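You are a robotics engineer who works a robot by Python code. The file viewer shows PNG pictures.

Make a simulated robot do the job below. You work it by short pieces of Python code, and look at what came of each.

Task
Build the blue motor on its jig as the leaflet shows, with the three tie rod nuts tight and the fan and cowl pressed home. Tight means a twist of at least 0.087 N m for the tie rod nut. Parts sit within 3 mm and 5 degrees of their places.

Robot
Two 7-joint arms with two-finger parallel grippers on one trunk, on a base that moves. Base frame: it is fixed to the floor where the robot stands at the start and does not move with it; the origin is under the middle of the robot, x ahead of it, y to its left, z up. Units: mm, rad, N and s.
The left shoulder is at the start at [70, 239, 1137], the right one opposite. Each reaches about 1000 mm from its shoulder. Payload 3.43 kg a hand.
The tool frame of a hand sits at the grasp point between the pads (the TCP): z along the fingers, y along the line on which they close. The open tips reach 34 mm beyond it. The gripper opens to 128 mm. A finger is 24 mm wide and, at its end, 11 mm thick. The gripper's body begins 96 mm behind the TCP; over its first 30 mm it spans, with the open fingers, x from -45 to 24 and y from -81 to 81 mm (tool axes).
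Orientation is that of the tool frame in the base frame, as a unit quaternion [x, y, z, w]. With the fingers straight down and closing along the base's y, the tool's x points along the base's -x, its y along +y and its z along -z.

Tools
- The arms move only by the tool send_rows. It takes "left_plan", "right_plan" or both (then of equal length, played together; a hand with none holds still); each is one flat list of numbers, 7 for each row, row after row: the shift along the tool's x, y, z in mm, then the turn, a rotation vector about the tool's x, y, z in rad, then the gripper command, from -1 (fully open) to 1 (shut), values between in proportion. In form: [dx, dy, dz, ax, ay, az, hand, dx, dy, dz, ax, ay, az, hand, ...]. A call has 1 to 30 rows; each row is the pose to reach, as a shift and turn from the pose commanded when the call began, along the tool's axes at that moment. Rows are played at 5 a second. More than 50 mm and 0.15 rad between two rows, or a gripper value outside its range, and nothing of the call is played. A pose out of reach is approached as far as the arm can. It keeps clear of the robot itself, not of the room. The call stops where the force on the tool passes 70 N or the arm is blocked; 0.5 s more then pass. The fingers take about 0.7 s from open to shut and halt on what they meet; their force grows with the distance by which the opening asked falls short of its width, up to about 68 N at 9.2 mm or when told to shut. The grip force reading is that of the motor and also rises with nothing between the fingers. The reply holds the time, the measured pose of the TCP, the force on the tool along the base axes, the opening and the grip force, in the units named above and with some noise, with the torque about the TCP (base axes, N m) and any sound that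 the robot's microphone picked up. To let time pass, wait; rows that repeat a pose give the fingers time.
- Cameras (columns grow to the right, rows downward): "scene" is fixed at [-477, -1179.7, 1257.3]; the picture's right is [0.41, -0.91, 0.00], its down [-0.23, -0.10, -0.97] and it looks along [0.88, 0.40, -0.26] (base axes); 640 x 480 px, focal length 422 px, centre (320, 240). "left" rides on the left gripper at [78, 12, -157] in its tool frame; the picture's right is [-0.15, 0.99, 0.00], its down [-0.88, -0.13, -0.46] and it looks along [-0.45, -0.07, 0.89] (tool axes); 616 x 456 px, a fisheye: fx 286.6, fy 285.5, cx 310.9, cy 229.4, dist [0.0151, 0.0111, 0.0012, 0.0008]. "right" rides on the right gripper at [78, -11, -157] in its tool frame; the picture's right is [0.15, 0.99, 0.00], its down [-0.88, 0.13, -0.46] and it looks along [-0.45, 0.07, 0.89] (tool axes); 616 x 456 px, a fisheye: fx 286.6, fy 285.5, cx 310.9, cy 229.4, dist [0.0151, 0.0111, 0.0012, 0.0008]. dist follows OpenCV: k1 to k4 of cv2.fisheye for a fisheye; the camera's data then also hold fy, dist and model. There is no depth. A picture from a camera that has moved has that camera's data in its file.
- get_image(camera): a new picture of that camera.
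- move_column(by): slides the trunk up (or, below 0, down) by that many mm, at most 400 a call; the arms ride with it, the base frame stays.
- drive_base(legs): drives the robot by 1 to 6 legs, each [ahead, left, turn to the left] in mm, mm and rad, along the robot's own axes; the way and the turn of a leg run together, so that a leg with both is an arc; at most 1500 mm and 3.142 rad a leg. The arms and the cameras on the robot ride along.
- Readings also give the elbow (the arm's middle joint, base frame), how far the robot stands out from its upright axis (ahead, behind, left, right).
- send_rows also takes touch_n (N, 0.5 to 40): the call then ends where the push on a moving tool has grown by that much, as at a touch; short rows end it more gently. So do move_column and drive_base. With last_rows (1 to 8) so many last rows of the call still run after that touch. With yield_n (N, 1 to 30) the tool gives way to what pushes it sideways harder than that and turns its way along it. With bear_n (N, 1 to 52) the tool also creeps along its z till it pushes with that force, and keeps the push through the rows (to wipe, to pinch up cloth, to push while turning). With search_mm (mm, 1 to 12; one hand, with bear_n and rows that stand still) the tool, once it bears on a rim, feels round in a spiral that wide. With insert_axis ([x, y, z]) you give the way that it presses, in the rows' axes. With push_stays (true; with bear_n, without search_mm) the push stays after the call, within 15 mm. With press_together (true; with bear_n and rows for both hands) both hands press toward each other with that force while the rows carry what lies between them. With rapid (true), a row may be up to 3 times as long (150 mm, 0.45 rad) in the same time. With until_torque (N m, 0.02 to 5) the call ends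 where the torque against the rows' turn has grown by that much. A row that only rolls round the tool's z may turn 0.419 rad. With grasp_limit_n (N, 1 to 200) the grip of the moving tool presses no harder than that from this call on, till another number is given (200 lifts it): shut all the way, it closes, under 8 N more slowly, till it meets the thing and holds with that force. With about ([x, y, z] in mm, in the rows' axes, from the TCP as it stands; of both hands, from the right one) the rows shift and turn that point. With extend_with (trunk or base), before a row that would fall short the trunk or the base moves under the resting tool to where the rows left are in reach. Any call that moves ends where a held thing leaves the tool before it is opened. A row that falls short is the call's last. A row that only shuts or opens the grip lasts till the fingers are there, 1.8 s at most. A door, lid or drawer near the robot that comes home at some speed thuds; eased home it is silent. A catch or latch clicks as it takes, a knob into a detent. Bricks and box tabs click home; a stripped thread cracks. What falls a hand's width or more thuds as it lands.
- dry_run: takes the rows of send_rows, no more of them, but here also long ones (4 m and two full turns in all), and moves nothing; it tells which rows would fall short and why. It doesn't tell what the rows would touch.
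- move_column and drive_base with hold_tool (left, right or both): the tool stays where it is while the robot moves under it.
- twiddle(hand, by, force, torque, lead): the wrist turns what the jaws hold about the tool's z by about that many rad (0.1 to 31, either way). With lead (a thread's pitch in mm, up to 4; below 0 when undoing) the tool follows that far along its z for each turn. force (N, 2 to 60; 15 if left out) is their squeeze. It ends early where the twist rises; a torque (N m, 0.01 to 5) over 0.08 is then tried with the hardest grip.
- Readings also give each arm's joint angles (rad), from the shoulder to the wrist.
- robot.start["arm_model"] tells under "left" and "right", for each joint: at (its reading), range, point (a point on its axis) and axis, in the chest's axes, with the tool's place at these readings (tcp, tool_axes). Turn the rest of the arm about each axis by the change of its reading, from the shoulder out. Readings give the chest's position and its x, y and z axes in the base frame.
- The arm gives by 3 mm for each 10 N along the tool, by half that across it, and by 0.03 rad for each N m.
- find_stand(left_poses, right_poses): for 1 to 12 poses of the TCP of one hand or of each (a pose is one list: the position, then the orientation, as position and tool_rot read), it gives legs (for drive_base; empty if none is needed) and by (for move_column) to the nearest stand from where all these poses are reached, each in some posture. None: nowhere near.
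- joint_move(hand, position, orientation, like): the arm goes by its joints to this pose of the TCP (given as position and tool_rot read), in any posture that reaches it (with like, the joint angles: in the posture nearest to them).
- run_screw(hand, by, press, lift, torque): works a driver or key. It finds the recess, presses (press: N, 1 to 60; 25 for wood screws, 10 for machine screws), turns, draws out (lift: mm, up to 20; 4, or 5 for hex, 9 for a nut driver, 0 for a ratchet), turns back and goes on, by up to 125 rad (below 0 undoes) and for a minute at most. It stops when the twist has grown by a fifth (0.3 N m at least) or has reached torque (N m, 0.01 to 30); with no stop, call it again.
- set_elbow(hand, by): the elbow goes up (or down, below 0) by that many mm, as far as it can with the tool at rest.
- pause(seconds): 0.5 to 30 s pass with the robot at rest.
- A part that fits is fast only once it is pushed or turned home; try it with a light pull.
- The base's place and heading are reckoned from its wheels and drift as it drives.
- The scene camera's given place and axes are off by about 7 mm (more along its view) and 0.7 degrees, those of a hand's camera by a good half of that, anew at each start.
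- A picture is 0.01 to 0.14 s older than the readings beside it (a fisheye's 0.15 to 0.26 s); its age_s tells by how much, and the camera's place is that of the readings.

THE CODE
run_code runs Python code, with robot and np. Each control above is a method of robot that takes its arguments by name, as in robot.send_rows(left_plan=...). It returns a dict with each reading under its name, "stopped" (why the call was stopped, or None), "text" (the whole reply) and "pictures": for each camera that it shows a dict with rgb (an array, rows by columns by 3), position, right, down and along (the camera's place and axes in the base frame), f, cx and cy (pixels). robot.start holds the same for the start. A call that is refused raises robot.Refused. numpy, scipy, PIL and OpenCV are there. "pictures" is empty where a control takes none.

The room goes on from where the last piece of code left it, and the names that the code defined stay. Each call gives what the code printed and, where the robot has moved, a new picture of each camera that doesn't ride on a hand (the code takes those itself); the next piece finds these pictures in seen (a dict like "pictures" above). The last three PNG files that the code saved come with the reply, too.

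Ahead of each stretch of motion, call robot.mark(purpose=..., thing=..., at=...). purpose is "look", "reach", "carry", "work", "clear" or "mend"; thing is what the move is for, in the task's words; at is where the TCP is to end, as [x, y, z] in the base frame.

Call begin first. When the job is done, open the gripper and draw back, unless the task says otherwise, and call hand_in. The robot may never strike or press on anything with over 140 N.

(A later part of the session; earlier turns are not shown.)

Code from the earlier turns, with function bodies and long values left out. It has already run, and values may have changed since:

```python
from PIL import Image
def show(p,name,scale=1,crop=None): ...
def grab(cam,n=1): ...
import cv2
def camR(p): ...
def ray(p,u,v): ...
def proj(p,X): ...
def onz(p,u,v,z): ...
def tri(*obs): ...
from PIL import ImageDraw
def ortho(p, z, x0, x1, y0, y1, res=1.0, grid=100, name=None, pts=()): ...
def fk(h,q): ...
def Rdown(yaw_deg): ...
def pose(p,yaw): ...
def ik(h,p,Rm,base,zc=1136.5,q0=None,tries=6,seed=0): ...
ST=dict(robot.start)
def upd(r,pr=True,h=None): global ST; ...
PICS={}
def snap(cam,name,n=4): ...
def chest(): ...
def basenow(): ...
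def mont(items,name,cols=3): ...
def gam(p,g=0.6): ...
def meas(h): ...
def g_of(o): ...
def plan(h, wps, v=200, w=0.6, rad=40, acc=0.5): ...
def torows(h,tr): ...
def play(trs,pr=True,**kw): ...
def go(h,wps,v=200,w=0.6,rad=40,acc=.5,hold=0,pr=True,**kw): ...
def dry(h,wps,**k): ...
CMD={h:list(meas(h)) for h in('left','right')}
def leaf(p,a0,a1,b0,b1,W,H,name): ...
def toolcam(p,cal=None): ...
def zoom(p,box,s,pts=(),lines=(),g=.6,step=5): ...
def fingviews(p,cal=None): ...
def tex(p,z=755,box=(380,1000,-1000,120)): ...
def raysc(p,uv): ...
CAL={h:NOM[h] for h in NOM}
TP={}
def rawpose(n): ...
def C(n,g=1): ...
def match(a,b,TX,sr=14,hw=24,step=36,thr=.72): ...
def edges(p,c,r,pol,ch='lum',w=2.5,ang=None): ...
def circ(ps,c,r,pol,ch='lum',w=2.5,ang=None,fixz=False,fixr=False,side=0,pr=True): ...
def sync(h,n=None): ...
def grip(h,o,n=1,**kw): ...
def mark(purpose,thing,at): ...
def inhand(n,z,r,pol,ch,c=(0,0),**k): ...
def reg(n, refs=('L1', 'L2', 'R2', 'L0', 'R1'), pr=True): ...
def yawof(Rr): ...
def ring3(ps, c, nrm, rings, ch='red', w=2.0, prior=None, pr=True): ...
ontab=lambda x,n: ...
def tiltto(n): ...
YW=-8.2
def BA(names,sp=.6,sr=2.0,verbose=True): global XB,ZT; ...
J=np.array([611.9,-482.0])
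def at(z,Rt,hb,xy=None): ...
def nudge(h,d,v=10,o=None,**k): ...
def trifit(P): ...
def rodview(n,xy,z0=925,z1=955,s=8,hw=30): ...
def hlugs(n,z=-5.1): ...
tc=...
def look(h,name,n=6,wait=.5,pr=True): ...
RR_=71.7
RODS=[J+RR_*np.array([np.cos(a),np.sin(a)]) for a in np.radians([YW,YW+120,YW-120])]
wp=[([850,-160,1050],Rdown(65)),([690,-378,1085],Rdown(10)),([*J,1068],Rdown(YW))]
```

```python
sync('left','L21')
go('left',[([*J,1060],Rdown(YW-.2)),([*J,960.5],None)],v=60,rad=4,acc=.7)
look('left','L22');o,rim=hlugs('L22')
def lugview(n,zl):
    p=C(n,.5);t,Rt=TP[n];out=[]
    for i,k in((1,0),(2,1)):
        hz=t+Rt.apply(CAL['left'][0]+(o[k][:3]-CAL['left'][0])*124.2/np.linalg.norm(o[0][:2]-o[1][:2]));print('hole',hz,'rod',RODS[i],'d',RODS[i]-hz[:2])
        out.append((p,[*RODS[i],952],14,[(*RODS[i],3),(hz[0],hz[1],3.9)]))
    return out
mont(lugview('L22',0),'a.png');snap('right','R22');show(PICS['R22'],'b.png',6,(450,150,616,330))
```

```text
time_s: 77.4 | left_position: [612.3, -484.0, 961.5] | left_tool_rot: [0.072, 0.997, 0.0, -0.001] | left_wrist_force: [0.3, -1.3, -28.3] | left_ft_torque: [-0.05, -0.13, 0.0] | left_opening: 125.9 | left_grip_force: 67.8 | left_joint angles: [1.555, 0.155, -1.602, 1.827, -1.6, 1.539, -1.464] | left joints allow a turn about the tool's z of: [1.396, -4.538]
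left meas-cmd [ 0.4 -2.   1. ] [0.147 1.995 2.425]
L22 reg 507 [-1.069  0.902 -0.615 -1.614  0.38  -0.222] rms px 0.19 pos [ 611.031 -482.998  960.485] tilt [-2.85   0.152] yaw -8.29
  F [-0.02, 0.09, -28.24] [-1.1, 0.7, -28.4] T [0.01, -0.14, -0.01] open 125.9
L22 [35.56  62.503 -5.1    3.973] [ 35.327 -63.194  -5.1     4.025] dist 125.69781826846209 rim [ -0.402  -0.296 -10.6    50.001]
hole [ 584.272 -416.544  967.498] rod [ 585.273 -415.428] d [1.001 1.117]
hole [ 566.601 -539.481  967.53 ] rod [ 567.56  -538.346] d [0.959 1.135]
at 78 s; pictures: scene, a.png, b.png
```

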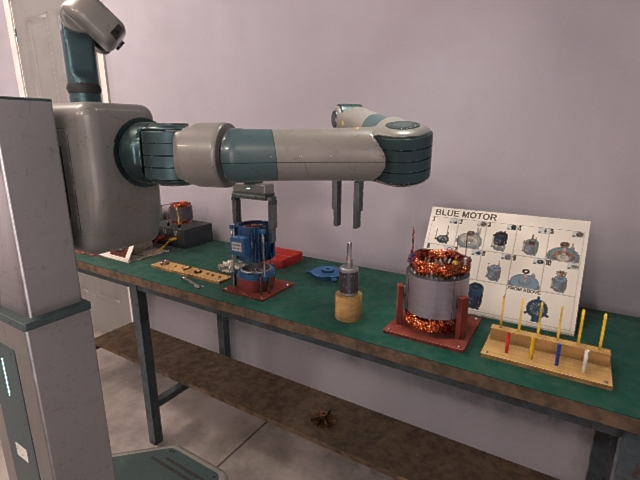

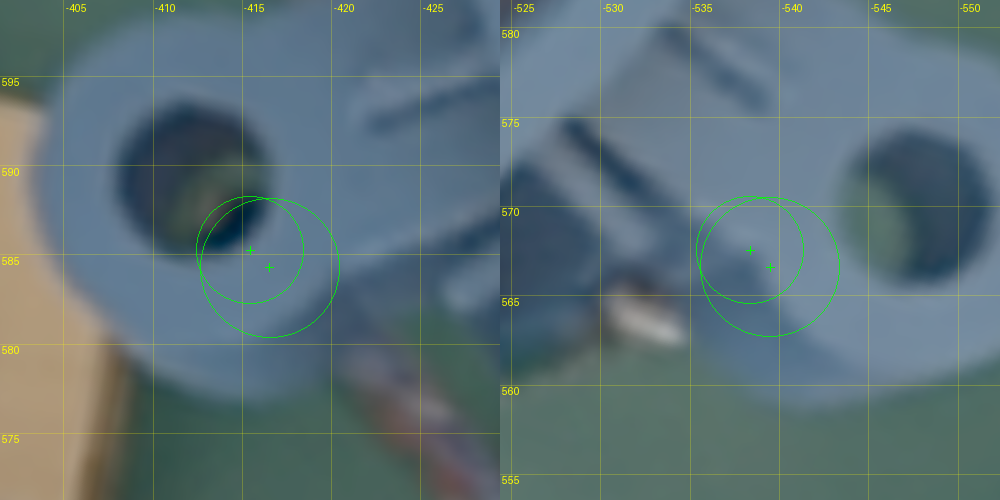

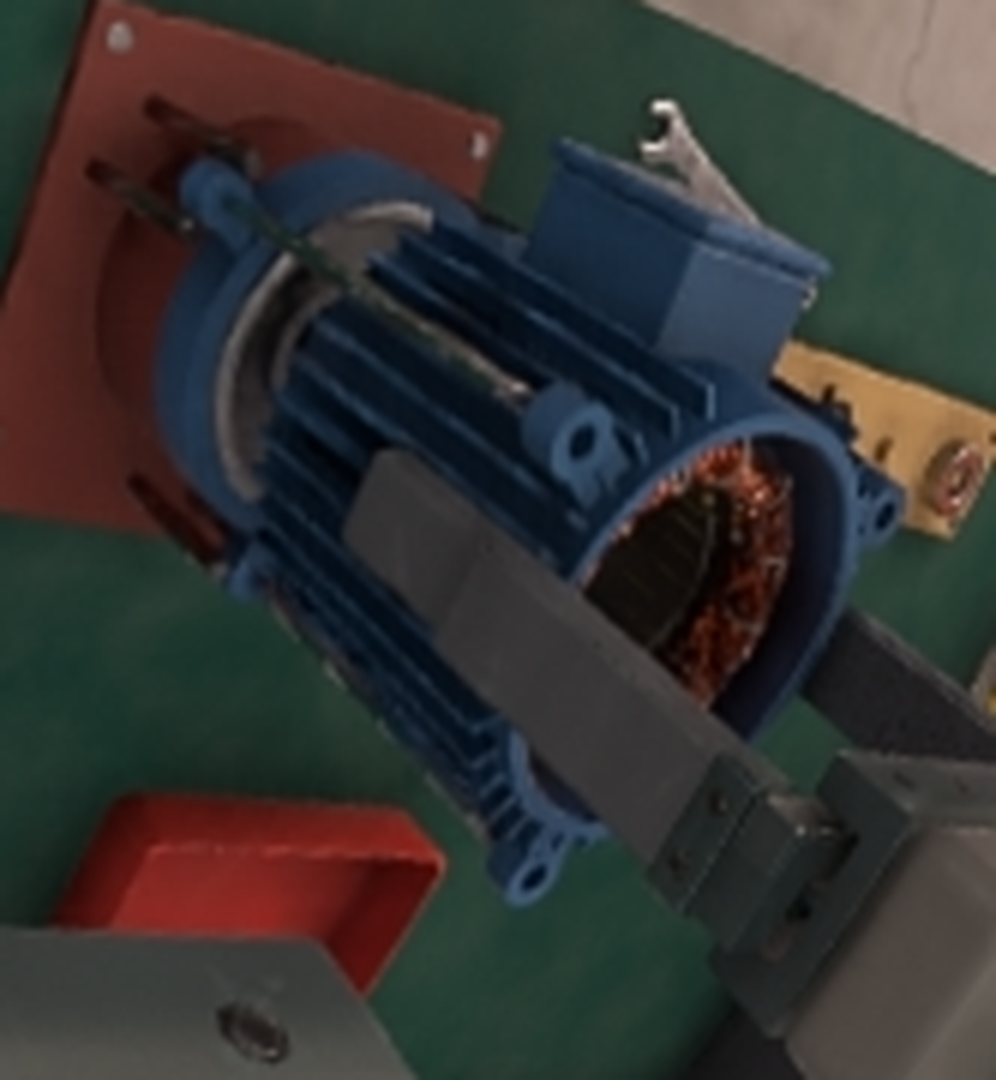

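```python
T0=tri((C('L11'),128.7,270.2),(C('L1'),280.1,187.3),(C('R17'),532.2,290.4));T1=tri((C('L8'),476.2,78),(C('L7'),355,138),(C('R17'),588.8,231.4));T2=tri((C('L11'),481.6,226),(C('L7'),214.7,161.8),(C('R17'),537.8,218.4))
print(T0,T1,T2,trifit([T0[0],T1[0],T2[0]]),RODS,sep='\n')
```

```text
(array([ 683.272, -492.289,  951.382]), [1.43, 0.02, 0.37])
(array([ 585.278, -414.941,  951.261]), [1.49, 0.35, 0.4])
(array([ 567.412, -539.036,  951.789]), [1.84, 0.22, 0.37])
(array([ 611.987, -482.088]), array([72.011, 72.264, 72.319]), array([  -8.143,  111.691, -128.052]), np.float64(-8.168119435163485))
[array([ 682.867, -492.226]), array([ 585.273, -415.428]), array([ 567.56 , -538.346])]
at 78 s; pictures: none, as the robot has not moved
```

```python
J=np.array([611.95,-482.05]);RODS=[J+72.1*np.array([np.cos(a),np.sin(a)]) for a in np.radians([YW,YW+120,YW-120])]
p0=CMD['left'][0]
r=go('left',[(p0+[1.1,1.1,-3],None),(p0+[1.1,1.1,-42],None)],v=14,rad=1.5,acc=.3,touch_n=8)
look('left','L23');o,rim=hlugs('L23');mont(lugview('L23',0),'a.png');snap('right','R23');show(PICS['R23'],'b.png',6,(450,150,616,330))
```

```text
time_s: 82.2 | left_position: [612.8, -482.4, 922.2] | left_tool_rot: [0.072, 0.997, 0.0, -0.001] | left_wrist_force: [0.6, -0.1, -27.8] | left_ft_torque: [-0.04, -0.23, -0.02] | left_opening: 125.9 | left_grip_force: 67.7 | left_joint angles: [1.504, 0.157, -1.646, 1.819, -1.663, 1.501, -1.47] | left joints allow a turn about the tool's z of: [1.396, -4.538] | stopped in row 17 (left hand): the force on the tool changed by as much as was asked; the commanded pose now lies on the row's line, as far along as the tool got
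left meas-cmd [-0.2 -1.5  3.7] [0.147 1.995 2.425]
STOPPED stopped in row 17 (left hand): the force on the tool changed by as much as was asked; the commanded pose now lies on the row's line, as far along as the tool got
L23 reg 465 [-1.578  1.345 -1.047 -1.312 -0.322 -0.063] rms px 0.21 pos [ 612.122 -481.555  921.353] tilt [-0.327 -0.424] yaw -8.29
  F [0.03, 0.2, -27.15] [0.0, -0.1, -26.1] T [0.0, -0.21, 0.01] open 125.9
L23 [35.183 62.506 -5.1    4.508] [ 35.083 -63.502  -5.1     4.48 ] dist 126.00797131845302 rim [ -0.305  -0.317 -10.6    49.977]
hole [ 585.597 -415.253  928.634] rod [ 585.174 -415.106] d [-0.422  0.146]
hole [ 567.787 -538.169  928.692] rod [ 567.363 -538.71 ] d [-0.424 -0.541]
at 83 s; pictures: scene, a.png, b.png
```

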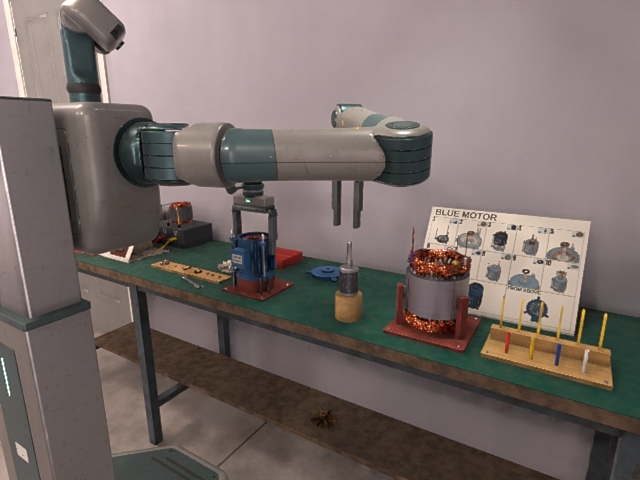

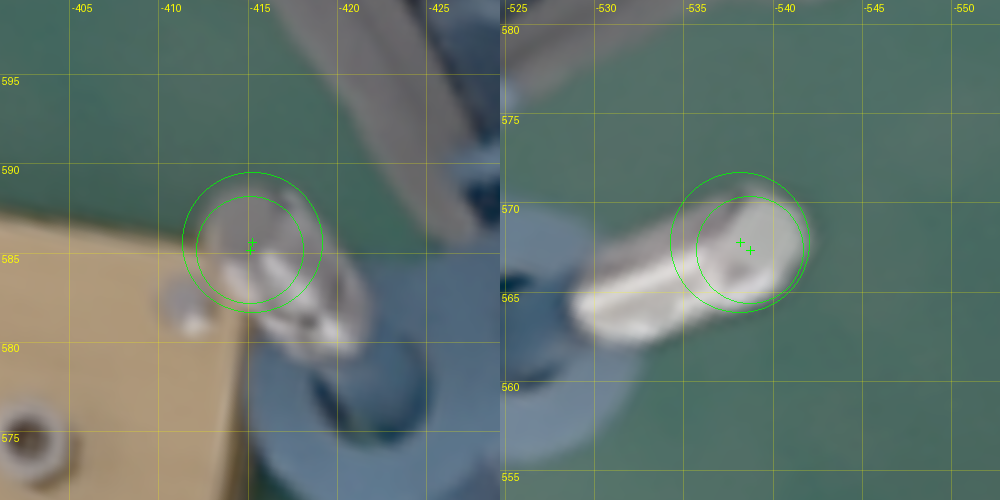

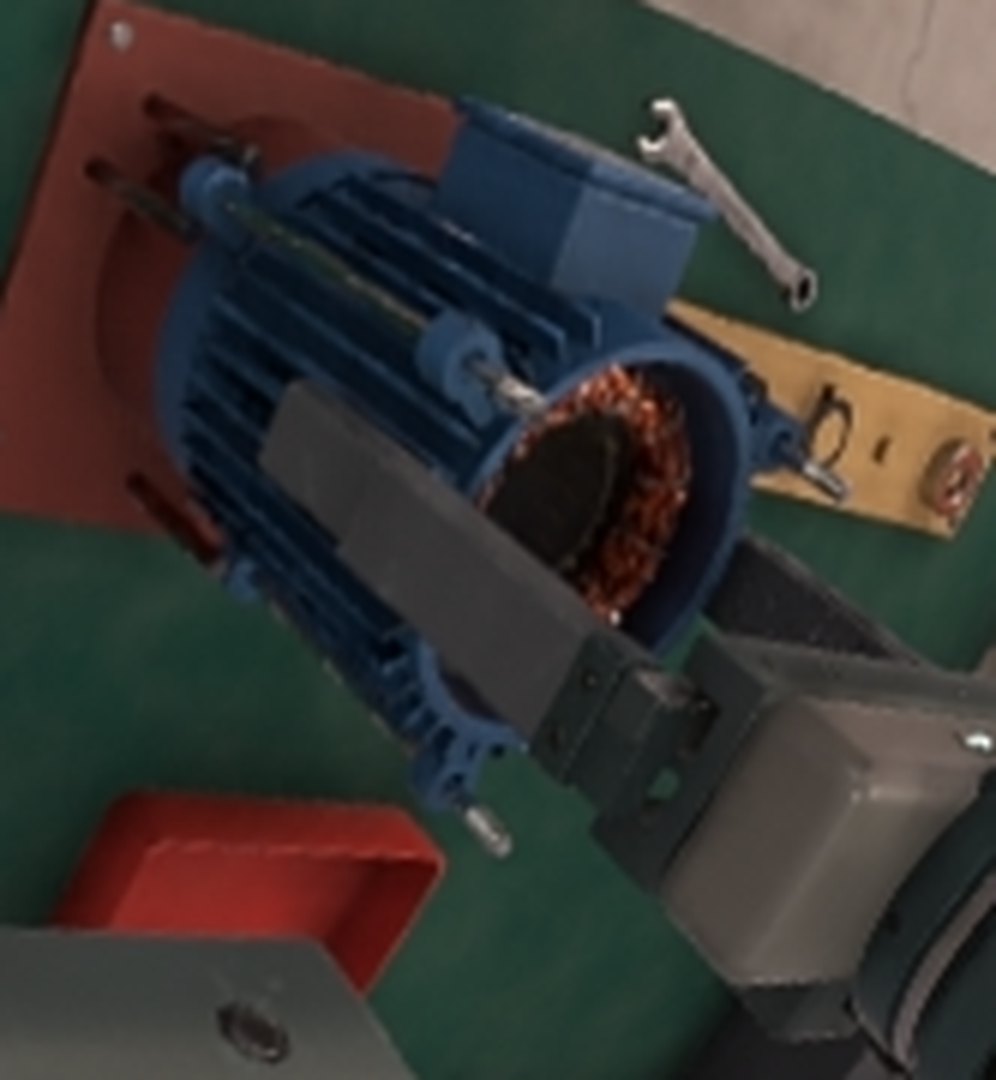

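```python
r=nudge('left',[0,0,-10],v=10,touch_n=28)
print(ST['left_position'])
if ST['left_position'][2]<923:
    mark('clear','stator housing',[*J,1010])
    grip('left',128)
    look('left','L24');circ(['L24'],[*J,934],49.6,1,'lum',fixr=True,ang=YW+180+np.arange(-110,111,2))
    S=snap('scene','S24',6);show(gam(S),'a.png',12,(205,200,305,305))
```

```text
time_s: 84.4 | left_position: [613.0, -483.3, 921.6] | left_tool_rot: [0.073, 0.997, 0.0, 0.0] | left_wrist_force: [1.1, 1.5, -2.3] | left_ft_torque: [-0.73, 0.42, 0.15] | left_opening: 125.9 | left_grip_force: 68.0 | left_joint angles: [1.501, 0.154, -1.648, 1.808, -1.663, 1.501, -1.477] | left joints allow a turn about the tool's z of: [1.396, -4.538]
left meas-cmd [ 0.2 -0.9  9.4] [0.    0.    0.429]
[613.0, -483.3, 921.6]
time_s: 87.2 | left_position: [612.4, -482.6, 922.4] | left_tool_rot: [0.073, 0.997, -0.001, 0.0] | left_wrist_force: [0.5, -0.2, 0.4] | left_mean force: [-0.11, -0.01, -3.47] | left_ft_torque: [-0.03, 0.02, 0.02] | left_opening: 128.3 | left_grip_force: 0.0 | left_joint angles: [1.501, 0.155, -1.646, 1.808, -1.663, 1.501, -1.478] | left joints allow a turn about the tool's z of: [1.396, -4.538]
left meas-cmd [-0.4 -0.2 10.2] [-1.995  0.147  0.429]
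L24 reg 451 [-1.437  0.679 -0.904 -0.138  0.002  1.005] rms px 0.21 pos [ 612.663 -481.821  921.296] tilt [-0.326 -1.096] yaw -8.32
  F [-0.41, -0.39, -0.04] [-0.2, -0.3, 0.3] T [0.02, 0.0, 0.0] open 128.3
circle [ 612.398 -482.123  932.939   49.6  ] mad 0.14 113
at 88 s; pictures: scene, a.png
```

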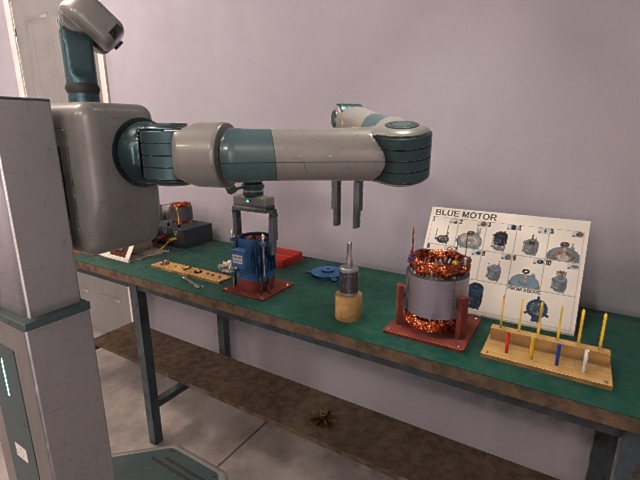

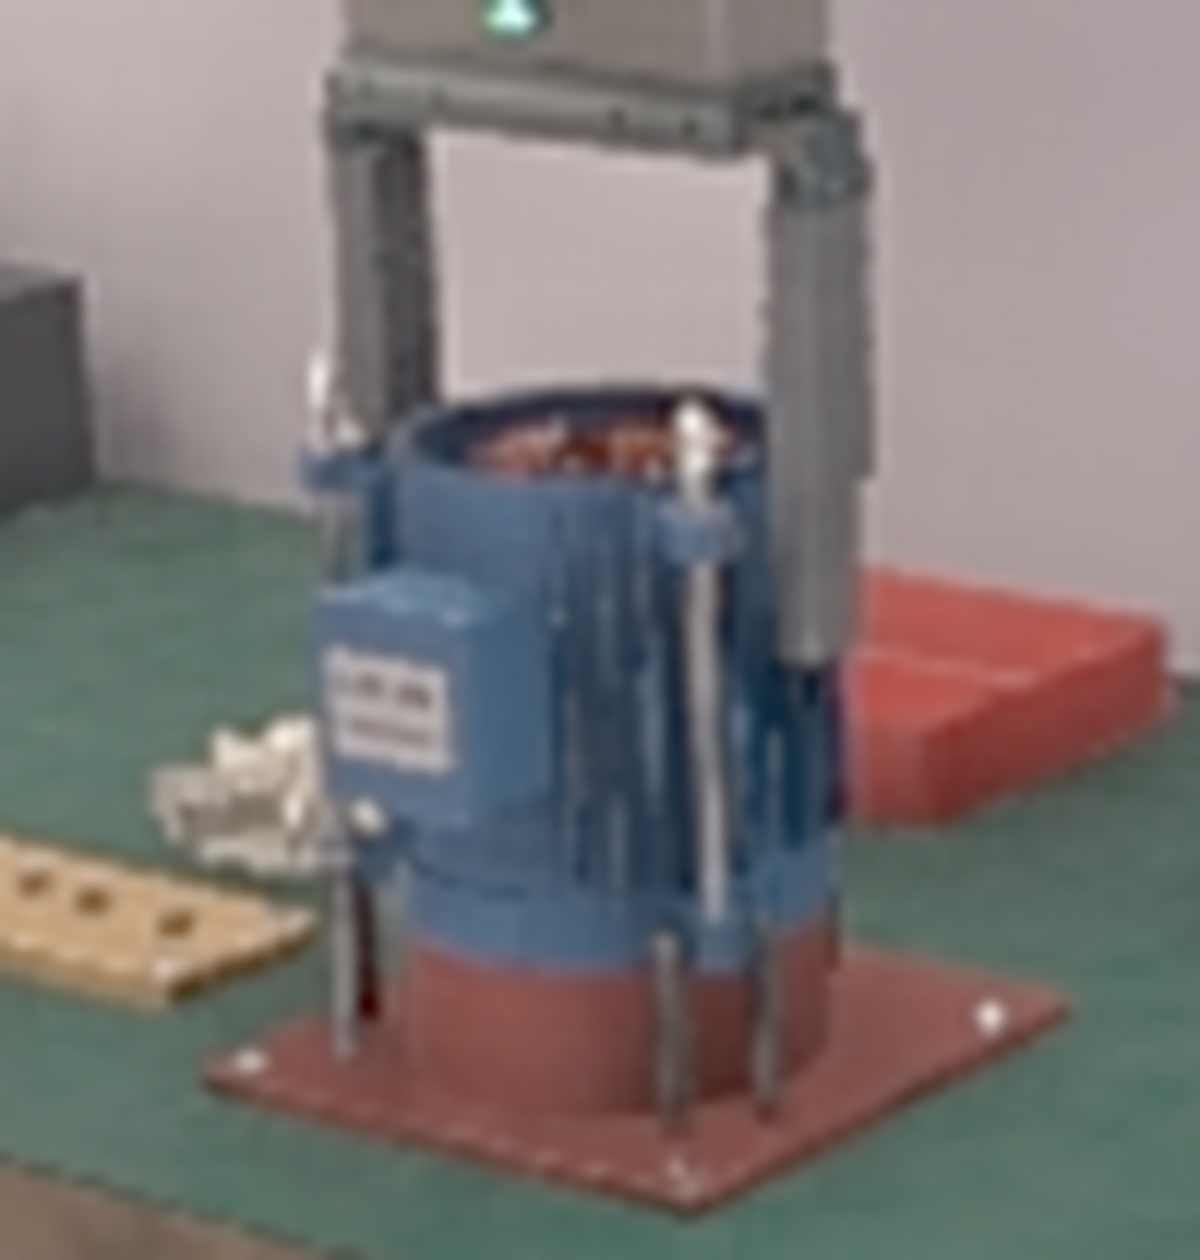

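```python
snap('right','R25',8);reg('R25')
mont([(C(n,.6),[531,-820,968],20) for n in('R25','R1','L21')]+[(C(n,.6),[531,-820,900],45) for n in('R25','R1','L21')],'a.png')
def side(p,xy,z0,z1,w,res=.25,lines=(),rl=()):
    d=np.array(xy)-p['position'][:2];d/=np.linalg.norm(d);t=np.array([d[1],-d[0]]);zs=np.arange(z1,z0,-res);ss=np.arange(-w,w,res)
    X=np.zeros((len(zs),len(ss),3));X[...,:2]=np.array(xy)+ss[None,:,None]*t;X[...,2]=zs[:,None];uv=proj(p,X).astype(np.float32)
    I=Image.fromarray(cv2.remap(p['rgb'],uv[...,0],uv[...,1],cv2.INTER_CUBIC));dr=ImageDraw.Draw(I,'RGBA')
    for z in np.arange(np.ceil(z0/10)*10,z1,10): r=(z1-z)/res;dr.line([(0,r),(I.width,r)],fill=(255,255,0,45));dr.text((1,r),str(int(z)),fill=(255,255,0,255))
    for s in np.arange(-(w//10)*10,w,10): c=(s+w)/res;dr.line([(c,0),(c,I.height)],fill=(255,255,0,45 if s else 110))
    return I
mont([side(gam(p,.6),[531,-820],740,990,45) for p in(C('R0'),C('L21'),C('L23'),PICS['S0'])],'b.png',4)
```

```text
R25 reg 358 [-1.268  0.89  -0.258 -0.024  1.725 -0.883] rms px 0.19 pos [ 527.732 -816.31  1048.342] tilt [-4.945  3.612] yaw -8.03
at 88 s; pictures: a.png, b.png
```

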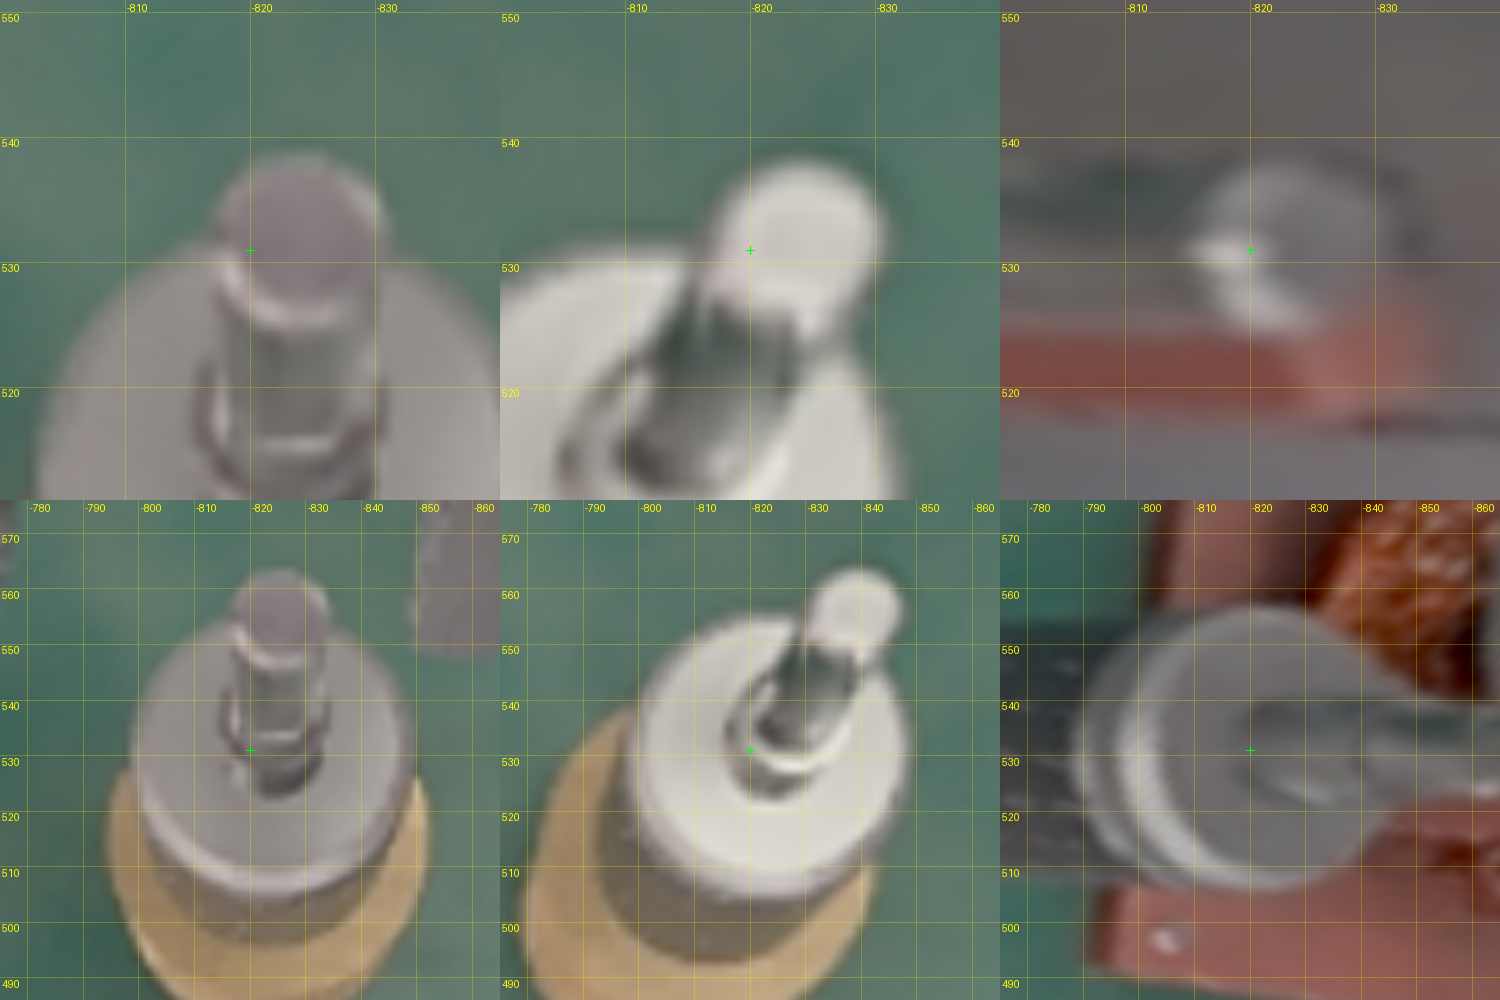

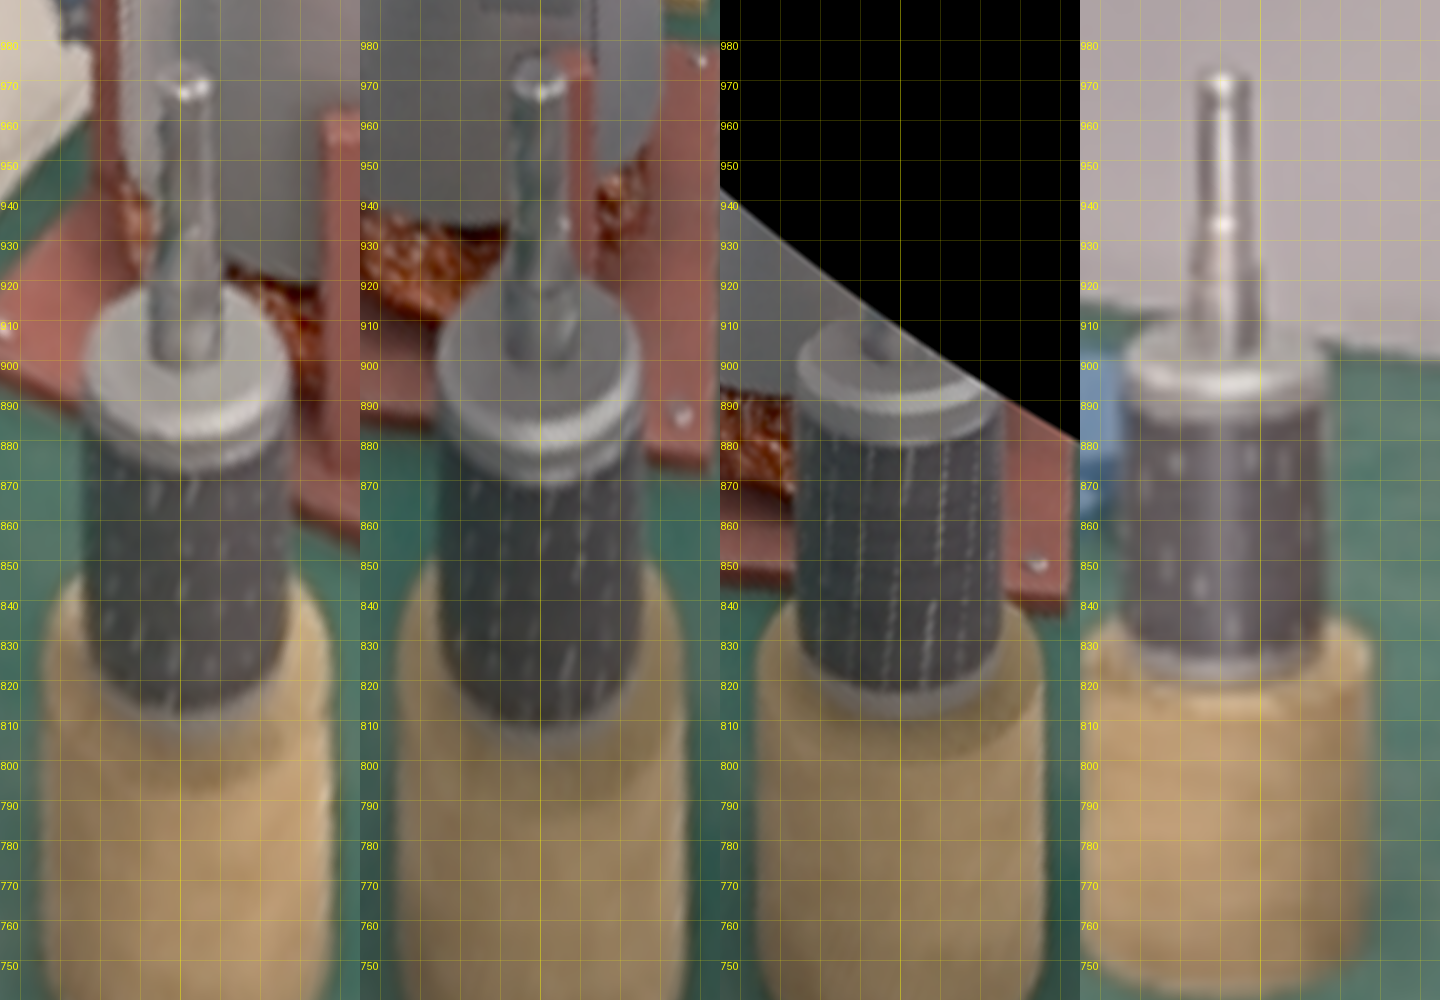

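```python
c1=circ(['R25','R1','R2'],[531.7,-824,969],7,-1,'R',side=1,w=2,fixz=True);c2=circ(['R25','R1','R2','L21','R0'],[531,-824,898],25.5,-1,'B',side=1,w=2)
RO=np.array([531.5,-824.0]);sync('left','L24');sync('right','R25')
tl=plan('left',[([*CMD['left'][0][:2],985],None,128),([*CMD['left'][0][:2],1035],None,120),([660,-220,1020],Rdown(YW),60)],rad=[1,35],v=160)
tr=plan('right',[([*RO,1020],Rdown(YW),36),([*RO,977],None,30)],v=50,rad=10)
mark('reach','rotor',[*RO,977])
play({'left':tl,'right':tr})
look('right','R26');look('left','L26',wait=0)
mont([(C('R26',.6),[*RO,969],30,[(*RO,7)]),(C('R26',.6),[*RO,898],40,[(*RO,26)]),(C('L26',.6),[*J,933],90,[(*J,49.6)])],'a.png')
```

```text
circle [ 531.467 -823.972  969.       6.138] mad 0.34 173
circle [ 530.808 -823.423  901.349   23.522] mad 0.60 227
time_s: 91.1 | left_position: [663.2, -220.5, 1008.8] | left_tool_rot: [0.073, 0.997, 0.0, -0.003] | left_wrist_force: [0.3, 0.2, 0.4] | left_ft_torque: [0.02, -0.02, -0.01] | left_opening: 61.4 | left_grip_force: 0.0 | left_joint angles: [1.595, 0.787, -1.517, 2.105, -1.517, 1.623, -1.819] | right_position: [533.2, -824.0, 977.9] | right_tool_rot: [0.07, 0.998, -0.002, 0.002] | right_wrist_force: [0.4, -0.2, -0.5] | right_ft_torque: [-0.01, 0.0, -0.01] | right_opening: 30.0 | right_grip_force: 0.1 | right_joint angles: [1.424, 1.286, -1.398, 2.124, -1.597, 1.618, -2.32] | left joints allow a turn about the tool's z of: [1.047, -4.712] | right joints allow a turn about the tool's z of: [5.236, -0.698]
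left meas-cmd [  3.2  -0.5 -11.2] [ 0.429  5.987 -3.061]
right meas-cmd [1.7 0.  0.9] [-4.274 -3.702  3.066]
R26 reg 264 [-1.631 -0.349 -0.281  0.57   1.78   0.589] rms px 0.22 pos [ 531.669 -824.249  977.619] tilt [ 0.935 -3.274] yaw -7.98
  F [0.3, 0.12, 0.33] [-0.2, 0.0, -0.2] T [0.01, -0.01, 0.01] open 30.0
L26 reg 536 [-1.546  1.609  0.21  -1.238  1.151 -0.194] rms px 0.19 pos [ 661.654 -219.091 1009.01 ] tilt [-6.831  1.111] yaw -8.38
  F [-0.02, -0.1, -0.09] [0.1, 0.8, -0.2] T [-0.02, 0.04, -0.01] open 61.4
at 92 s; pictures: scene, a.png
```

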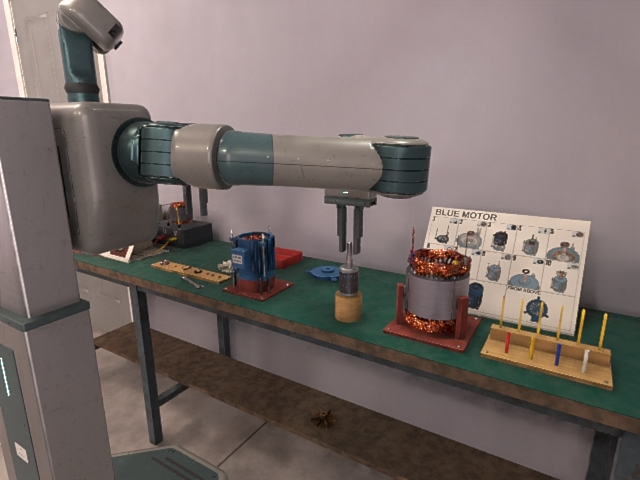

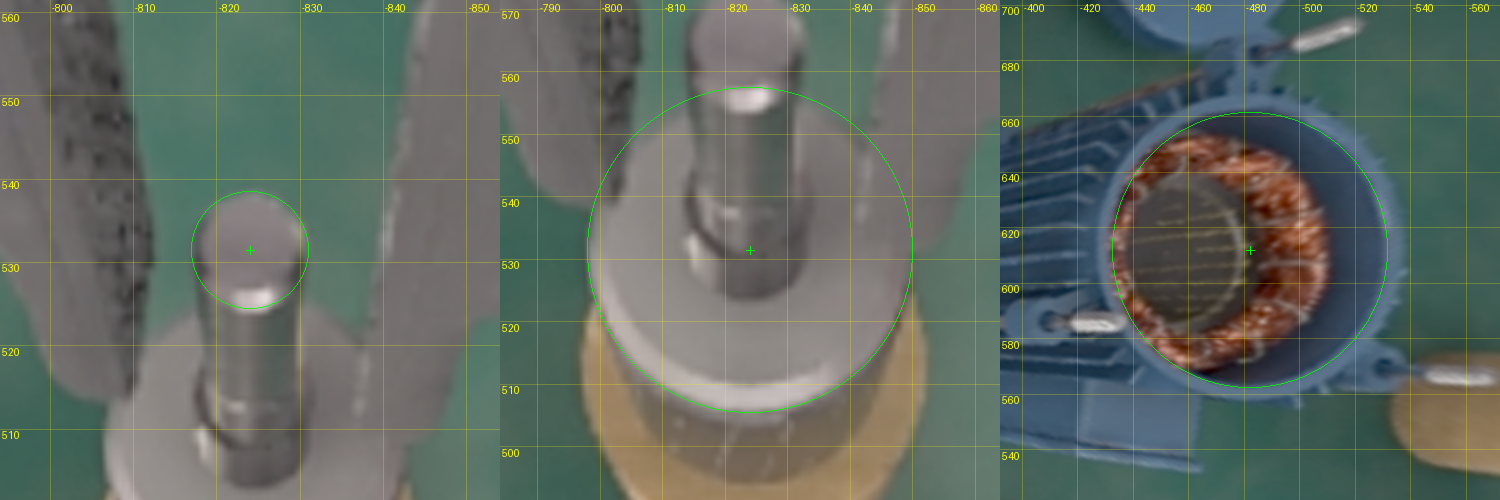

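```python
sync('left','L26')
grip('right',0,grasp_limit_n=200)
mark('carry','rotor',[*J,992])
nudge('right',[0,0,90],v=60,acc=.6)
look('right','R27');S=snap('scene','S27',6);look('left','L27',wait=0,pr=False)
mont([side(gam(p,.6),RO,740,1080,45,res=.35) for p in(S,C('L27'))],'a.png')
tc=gam(toolcam(PICS['R27'],CAL));mont([(tc,[0,0,8.5],15,[(0,0,7)]),(tc,[0,0,79.5],35,[(0,0,26)])],'b.png')
```

```text
time_s: 92.2 | right_position: [533.4, -823.9, 977.9] | right_tool_rot: [0.07, 0.998, -0.002, 0.002] | right_wrist_force: [-1.7, -0.2, 0.7] | right_mean force: [-0.75, 0.14, 0.72] | right_ft_torque: [-0.01, -0.03, 0.0] | right_opening: 13.3 | right_grip_force: 68.1 | right_joint angles: [1.424, 1.285, -1.398, 2.122, -1.597, 1.618, -2.32] | right joints allow a turn about the tool's z of: [5.236, -0.698]
right meas-cmd [1.9 0.1 0.9] [-4.274 -3.702  3.066]
Traceback (most recent call last):
  File "code46", line 5, in <module>
    nudge('right',[0,0,90],v=60,acc=.6)
    ~~~~~^^^^^^^^^^^^^^^^^^^^^^^^^^^^^^
  File "code31", line 2, in nudge
    def nudge(h,d,v=10,o=None,**k): return go(h,[(CMD[h][0]+np.array(d,float),None,o)],v=v,acc=.2,**k)
                                           ~~^^^^^^^^^^^^^^^^^^^^^^^^^^^^^^^^^^^^^^^^^^^^^^^^^^^^^^^^^
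TypeError: go() got multiple values for keyword argument 'acc'
at 92 s; pictures: scene
```

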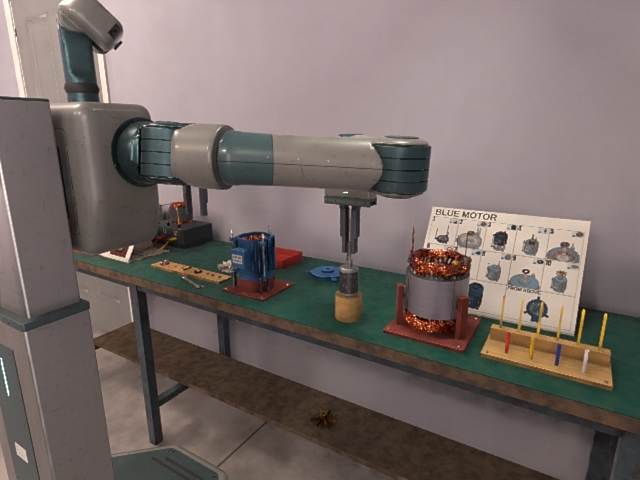

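```python
def nudge(h,d,v=10,o=None,acc=.2,**k): return go(h,[(CMD[h][0]+np.array(d,float),None,o)],v=v,acc=acc,**k)
nudge('right',[0,0,95],v=60,acc=.6)
look('right','R27');S=snap('scene','S27',6);look('left','L27',wait=0,pr=False)
mont([side(gam(p,.6),RO,740,1080,45,res=.35) for p in(S,C('L27'))],'a.png')
tc=gam(toolcam(PICS['R27'],CAL));mont([(tc,[0,0,8.5],15,[(0,0,7)]),(tc,[0,0,79.5],35,[(0,0,26)])],'b.png')
```

```text
time_s: 95.6 | right_position: [531.7, -823.6, 1072.8] | right_tool_rot: [0.07, 0.998, -0.001, 0.001] | right_wrist_force: [-0.2, -0.1, -12.2] | right_ft_torque: [-0.01, 0.0, -0.03] | right_opening: 13.3 | right_grip_force: 67.9 | right_joint angles: [1.571, 1.262, -1.295, 2.101, -1.436, 1.806, -2.299] | right joints allow a turn about the tool's z of: [5.236, -0.698]
right meas-cmd [0.2 0.4 0.8] [-2.137 -1.851  3.066]
R27 reg 487 [-0.955  0.613 -0.662  0.607  1.787  0.08 ] rms px 0.17 pos [ 530.745 -822.887 1072.238] tilt [ 1.107 -1.782] yaw -7.98
  F [0.26, -0.04, -13.28] [-0.7, -0.1, -12.6] T [-0.02, -0.04, 0.0] open 13.3
at 96 s; pictures: scene, a.png, b.png
```

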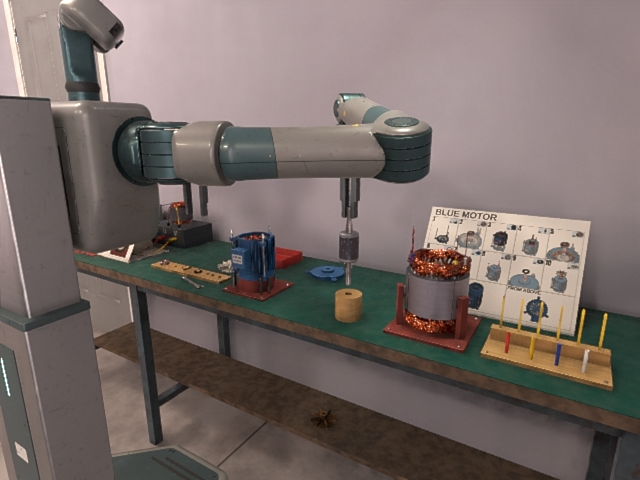

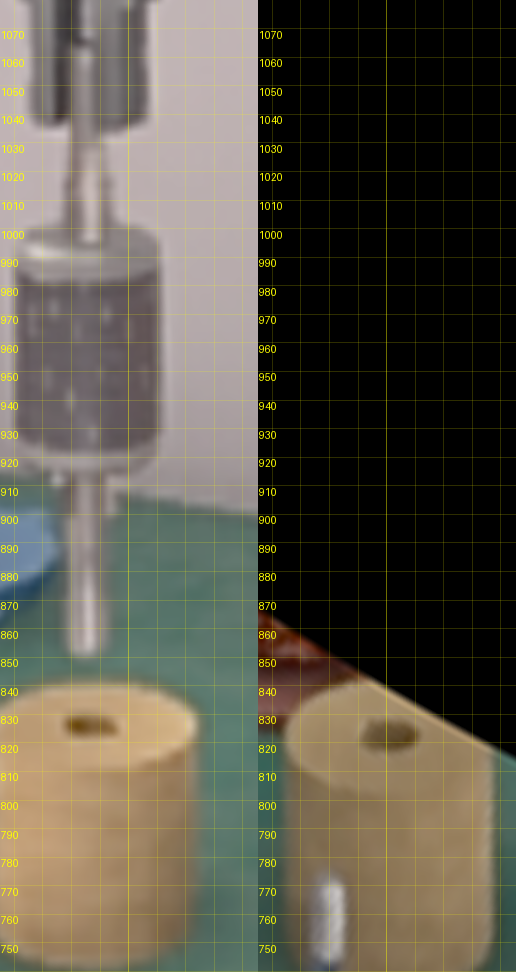

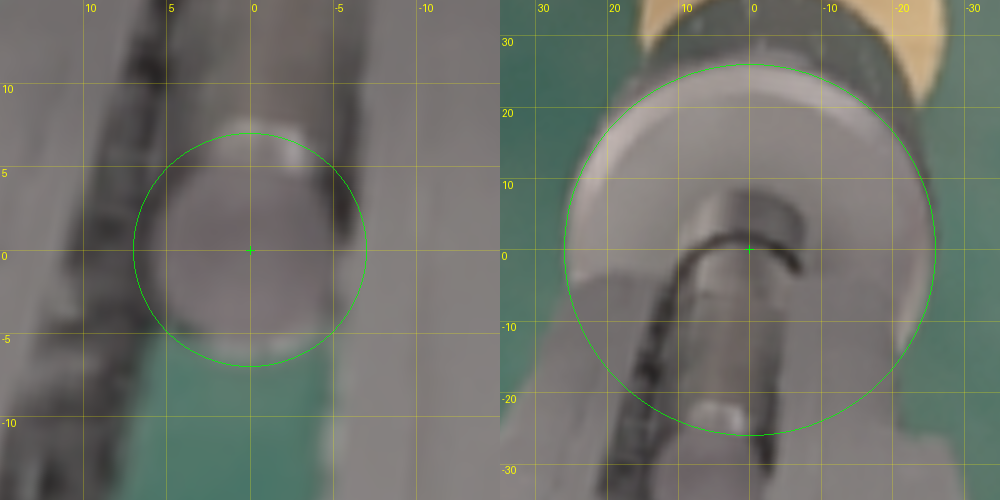

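```python
sync('right','R27')
wp=[([550,-745,1195],None),([*J,1205],Rdown(YW)),([*J,1165],None)]
dry('right',wp,v=140,rad=[70,25],acc=.7)
go('right',wp,v=140,rad=[70,25],acc=.7)
look('right','R28');look('left','L28',wait=0);S=snap('scene','S28',8)
mont([side(gam(p,.6),J,880,1120,70,res=.25) for p in(S,C('L28'))],'a.png')
tc=gam(toolcam(PICS['R28'],CAL));mont([(tc,[0,0,8.5],15,[(0,0,7)]),(tc,[0,0,79.5],35,[(0,0,26)]),(C('R28',.6),[*J,933],90,[(*J,49.6)])],'b.png')
```

```text
20 every row is in reach
time_s: 101.2 | right_position: [615.6, -481.5, 1168.0] | right_tool_rot: [0.073, 0.997, -0.002, 0.001] | right_wrist_force: [-1.0, -0.3, -12.3] | right_ft_torque: [-0.01, 0.03, -0.04] | right_opening: 13.3 | right_grip_force: 68.0 | right_joint angles: [1.937, 0.449, -1.506, 1.911, -1.19, 1.669, -1.653] | right joints allow a turn about the tool's z of: [5.411, -1.396]
right meas-cmd [3.65 0.55 3.  ] [-4.134 -1.709 -3.061]
R28 reg 737 [-0.197  0.022 -1.303  1.198  1.708 -1.442] rms px 0.16 pos [ 615.403 -481.478 1166.697] tilt [-0.144 -2.875] yaw -8.48
  F [-0.43, 0.15, -12.64] [0.0, 0.2, -13.2] T [-0.02, -0.03, 0.0] open 13.3
L28 reg 485 [ 0.137  1.103  0.175 -0.003  0.149 -0.051] rms px 0.20 pos [ 661.837 -217.897 1008.275] tilt [-5.438  0.016] yaw -8.39
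  F [-0.24, 0.07, -0.05] [0.0, 0.3, -0.5] T [0.01, 0.01, -0.02] open 61.4
at 102 s; pictures: scene, a.png, b.png
```

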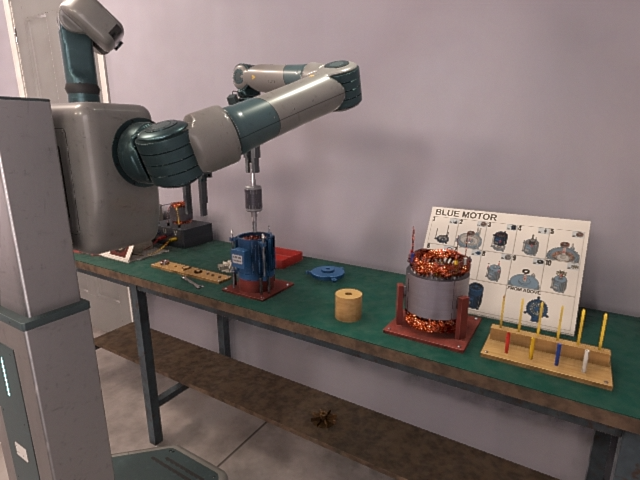

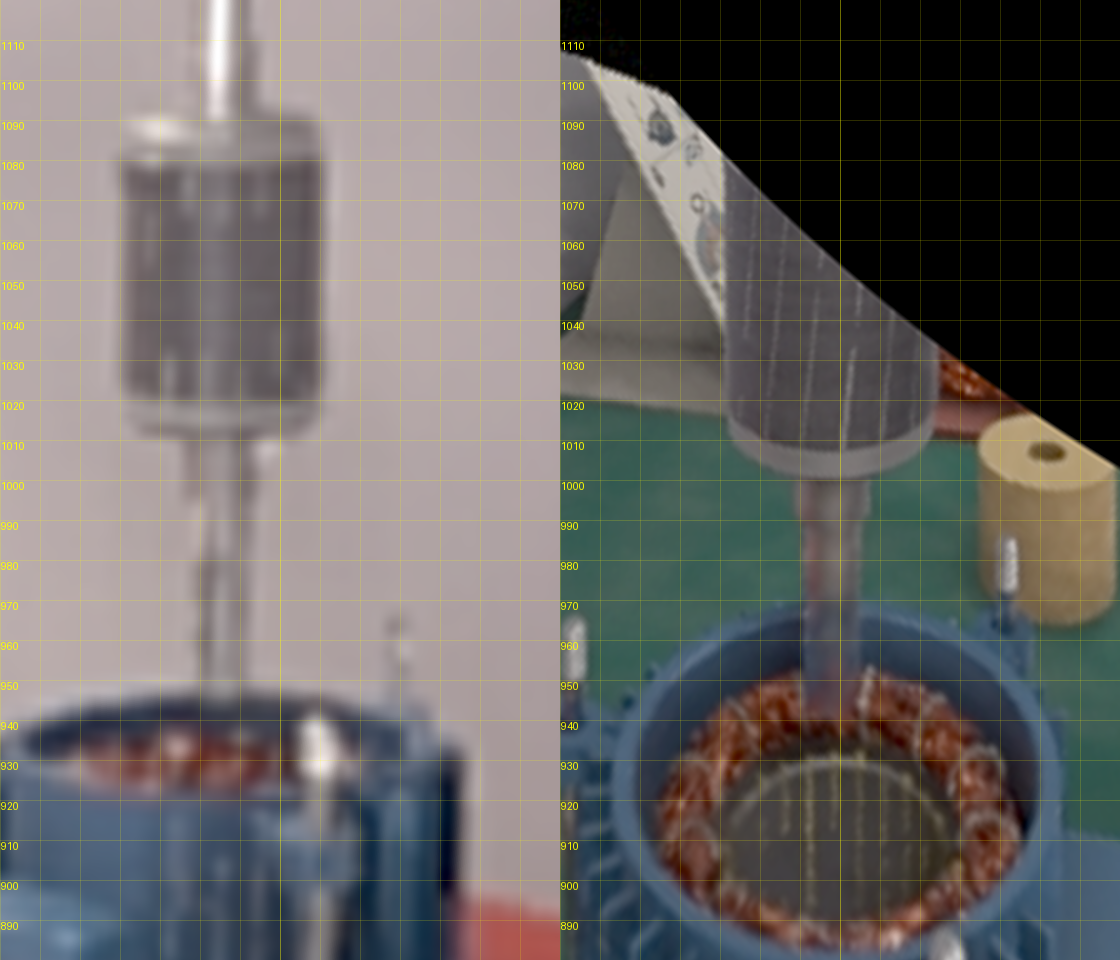

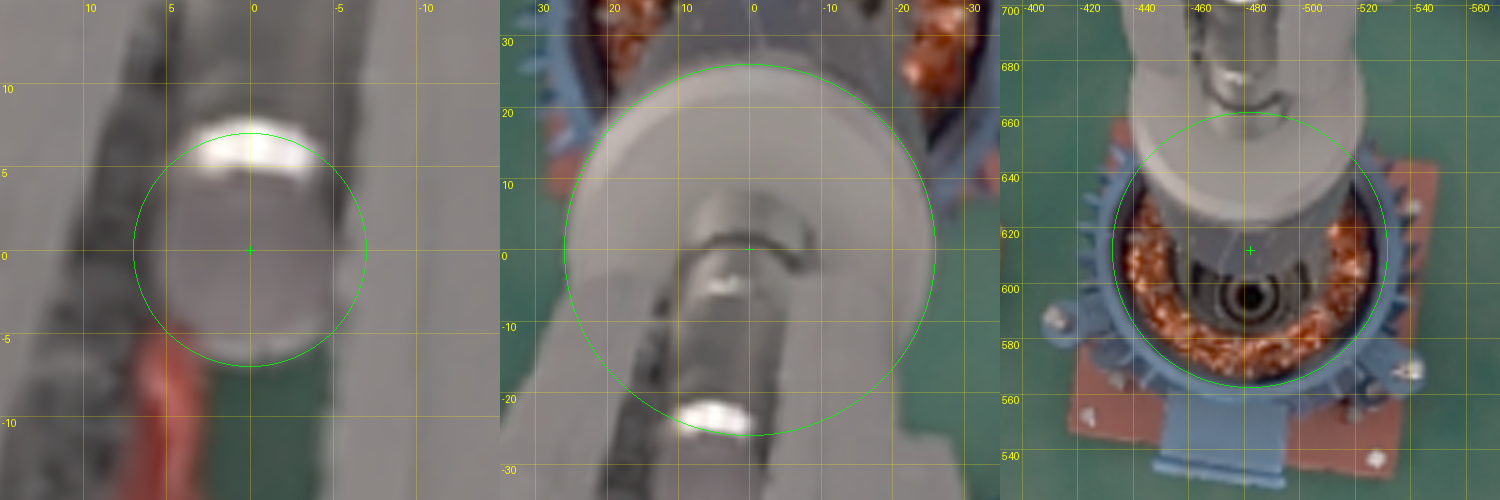

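```python
sync('right','R28')
go('right',[([J[0]+.8,J[1],1150],Rdown(YW)),([J[0]+.8,J[1],1088],None)],v=70,rad=6,acc=.6)
look('right','R29');look('left','L29',wait=0,pr=False)
mont([side(C('L29',.6),J,880,1060,70,res=.2),(C('R29',.6),[*J,933],70,[(*J,49.6)])],'a.png')
```

```text
time_s: 104.0 | right_position: [611.3, -483.9, 1087.9] | right_tool_rot: [0.068, 0.998, 0.003, -0.001] | right_wrist_force: [-0.6, 0.3, -12.7] | right_ft_torque: [0.02, 0.01, -0.01] | right_opening: 13.3 | right_grip_force: 68.4 | right_joint angles: [1.827, 0.471, -1.58, 2.009, -1.319, 1.566, -1.616] | right joints allow a turn about the tool's z of: [5.236, -1.396]
right meas-cmd [-1.45 -1.85 -0.1 ] [6.126 1.565 7.055]
R29 reg 716 [-0.598  0.733 -1.602  0.136  0.436 -2.162] rms px 0.16 pos [ 610.702 -483.267 1086.298] tilt [-2.693  5.834] yaw -7.97
  F [-0.03, -0.07, -12.71] [0.0, -0.9, -12.8] T [-0.02, 0.01, 0.0] open 13.3
at 104 s; pictures: scene, a.png
```

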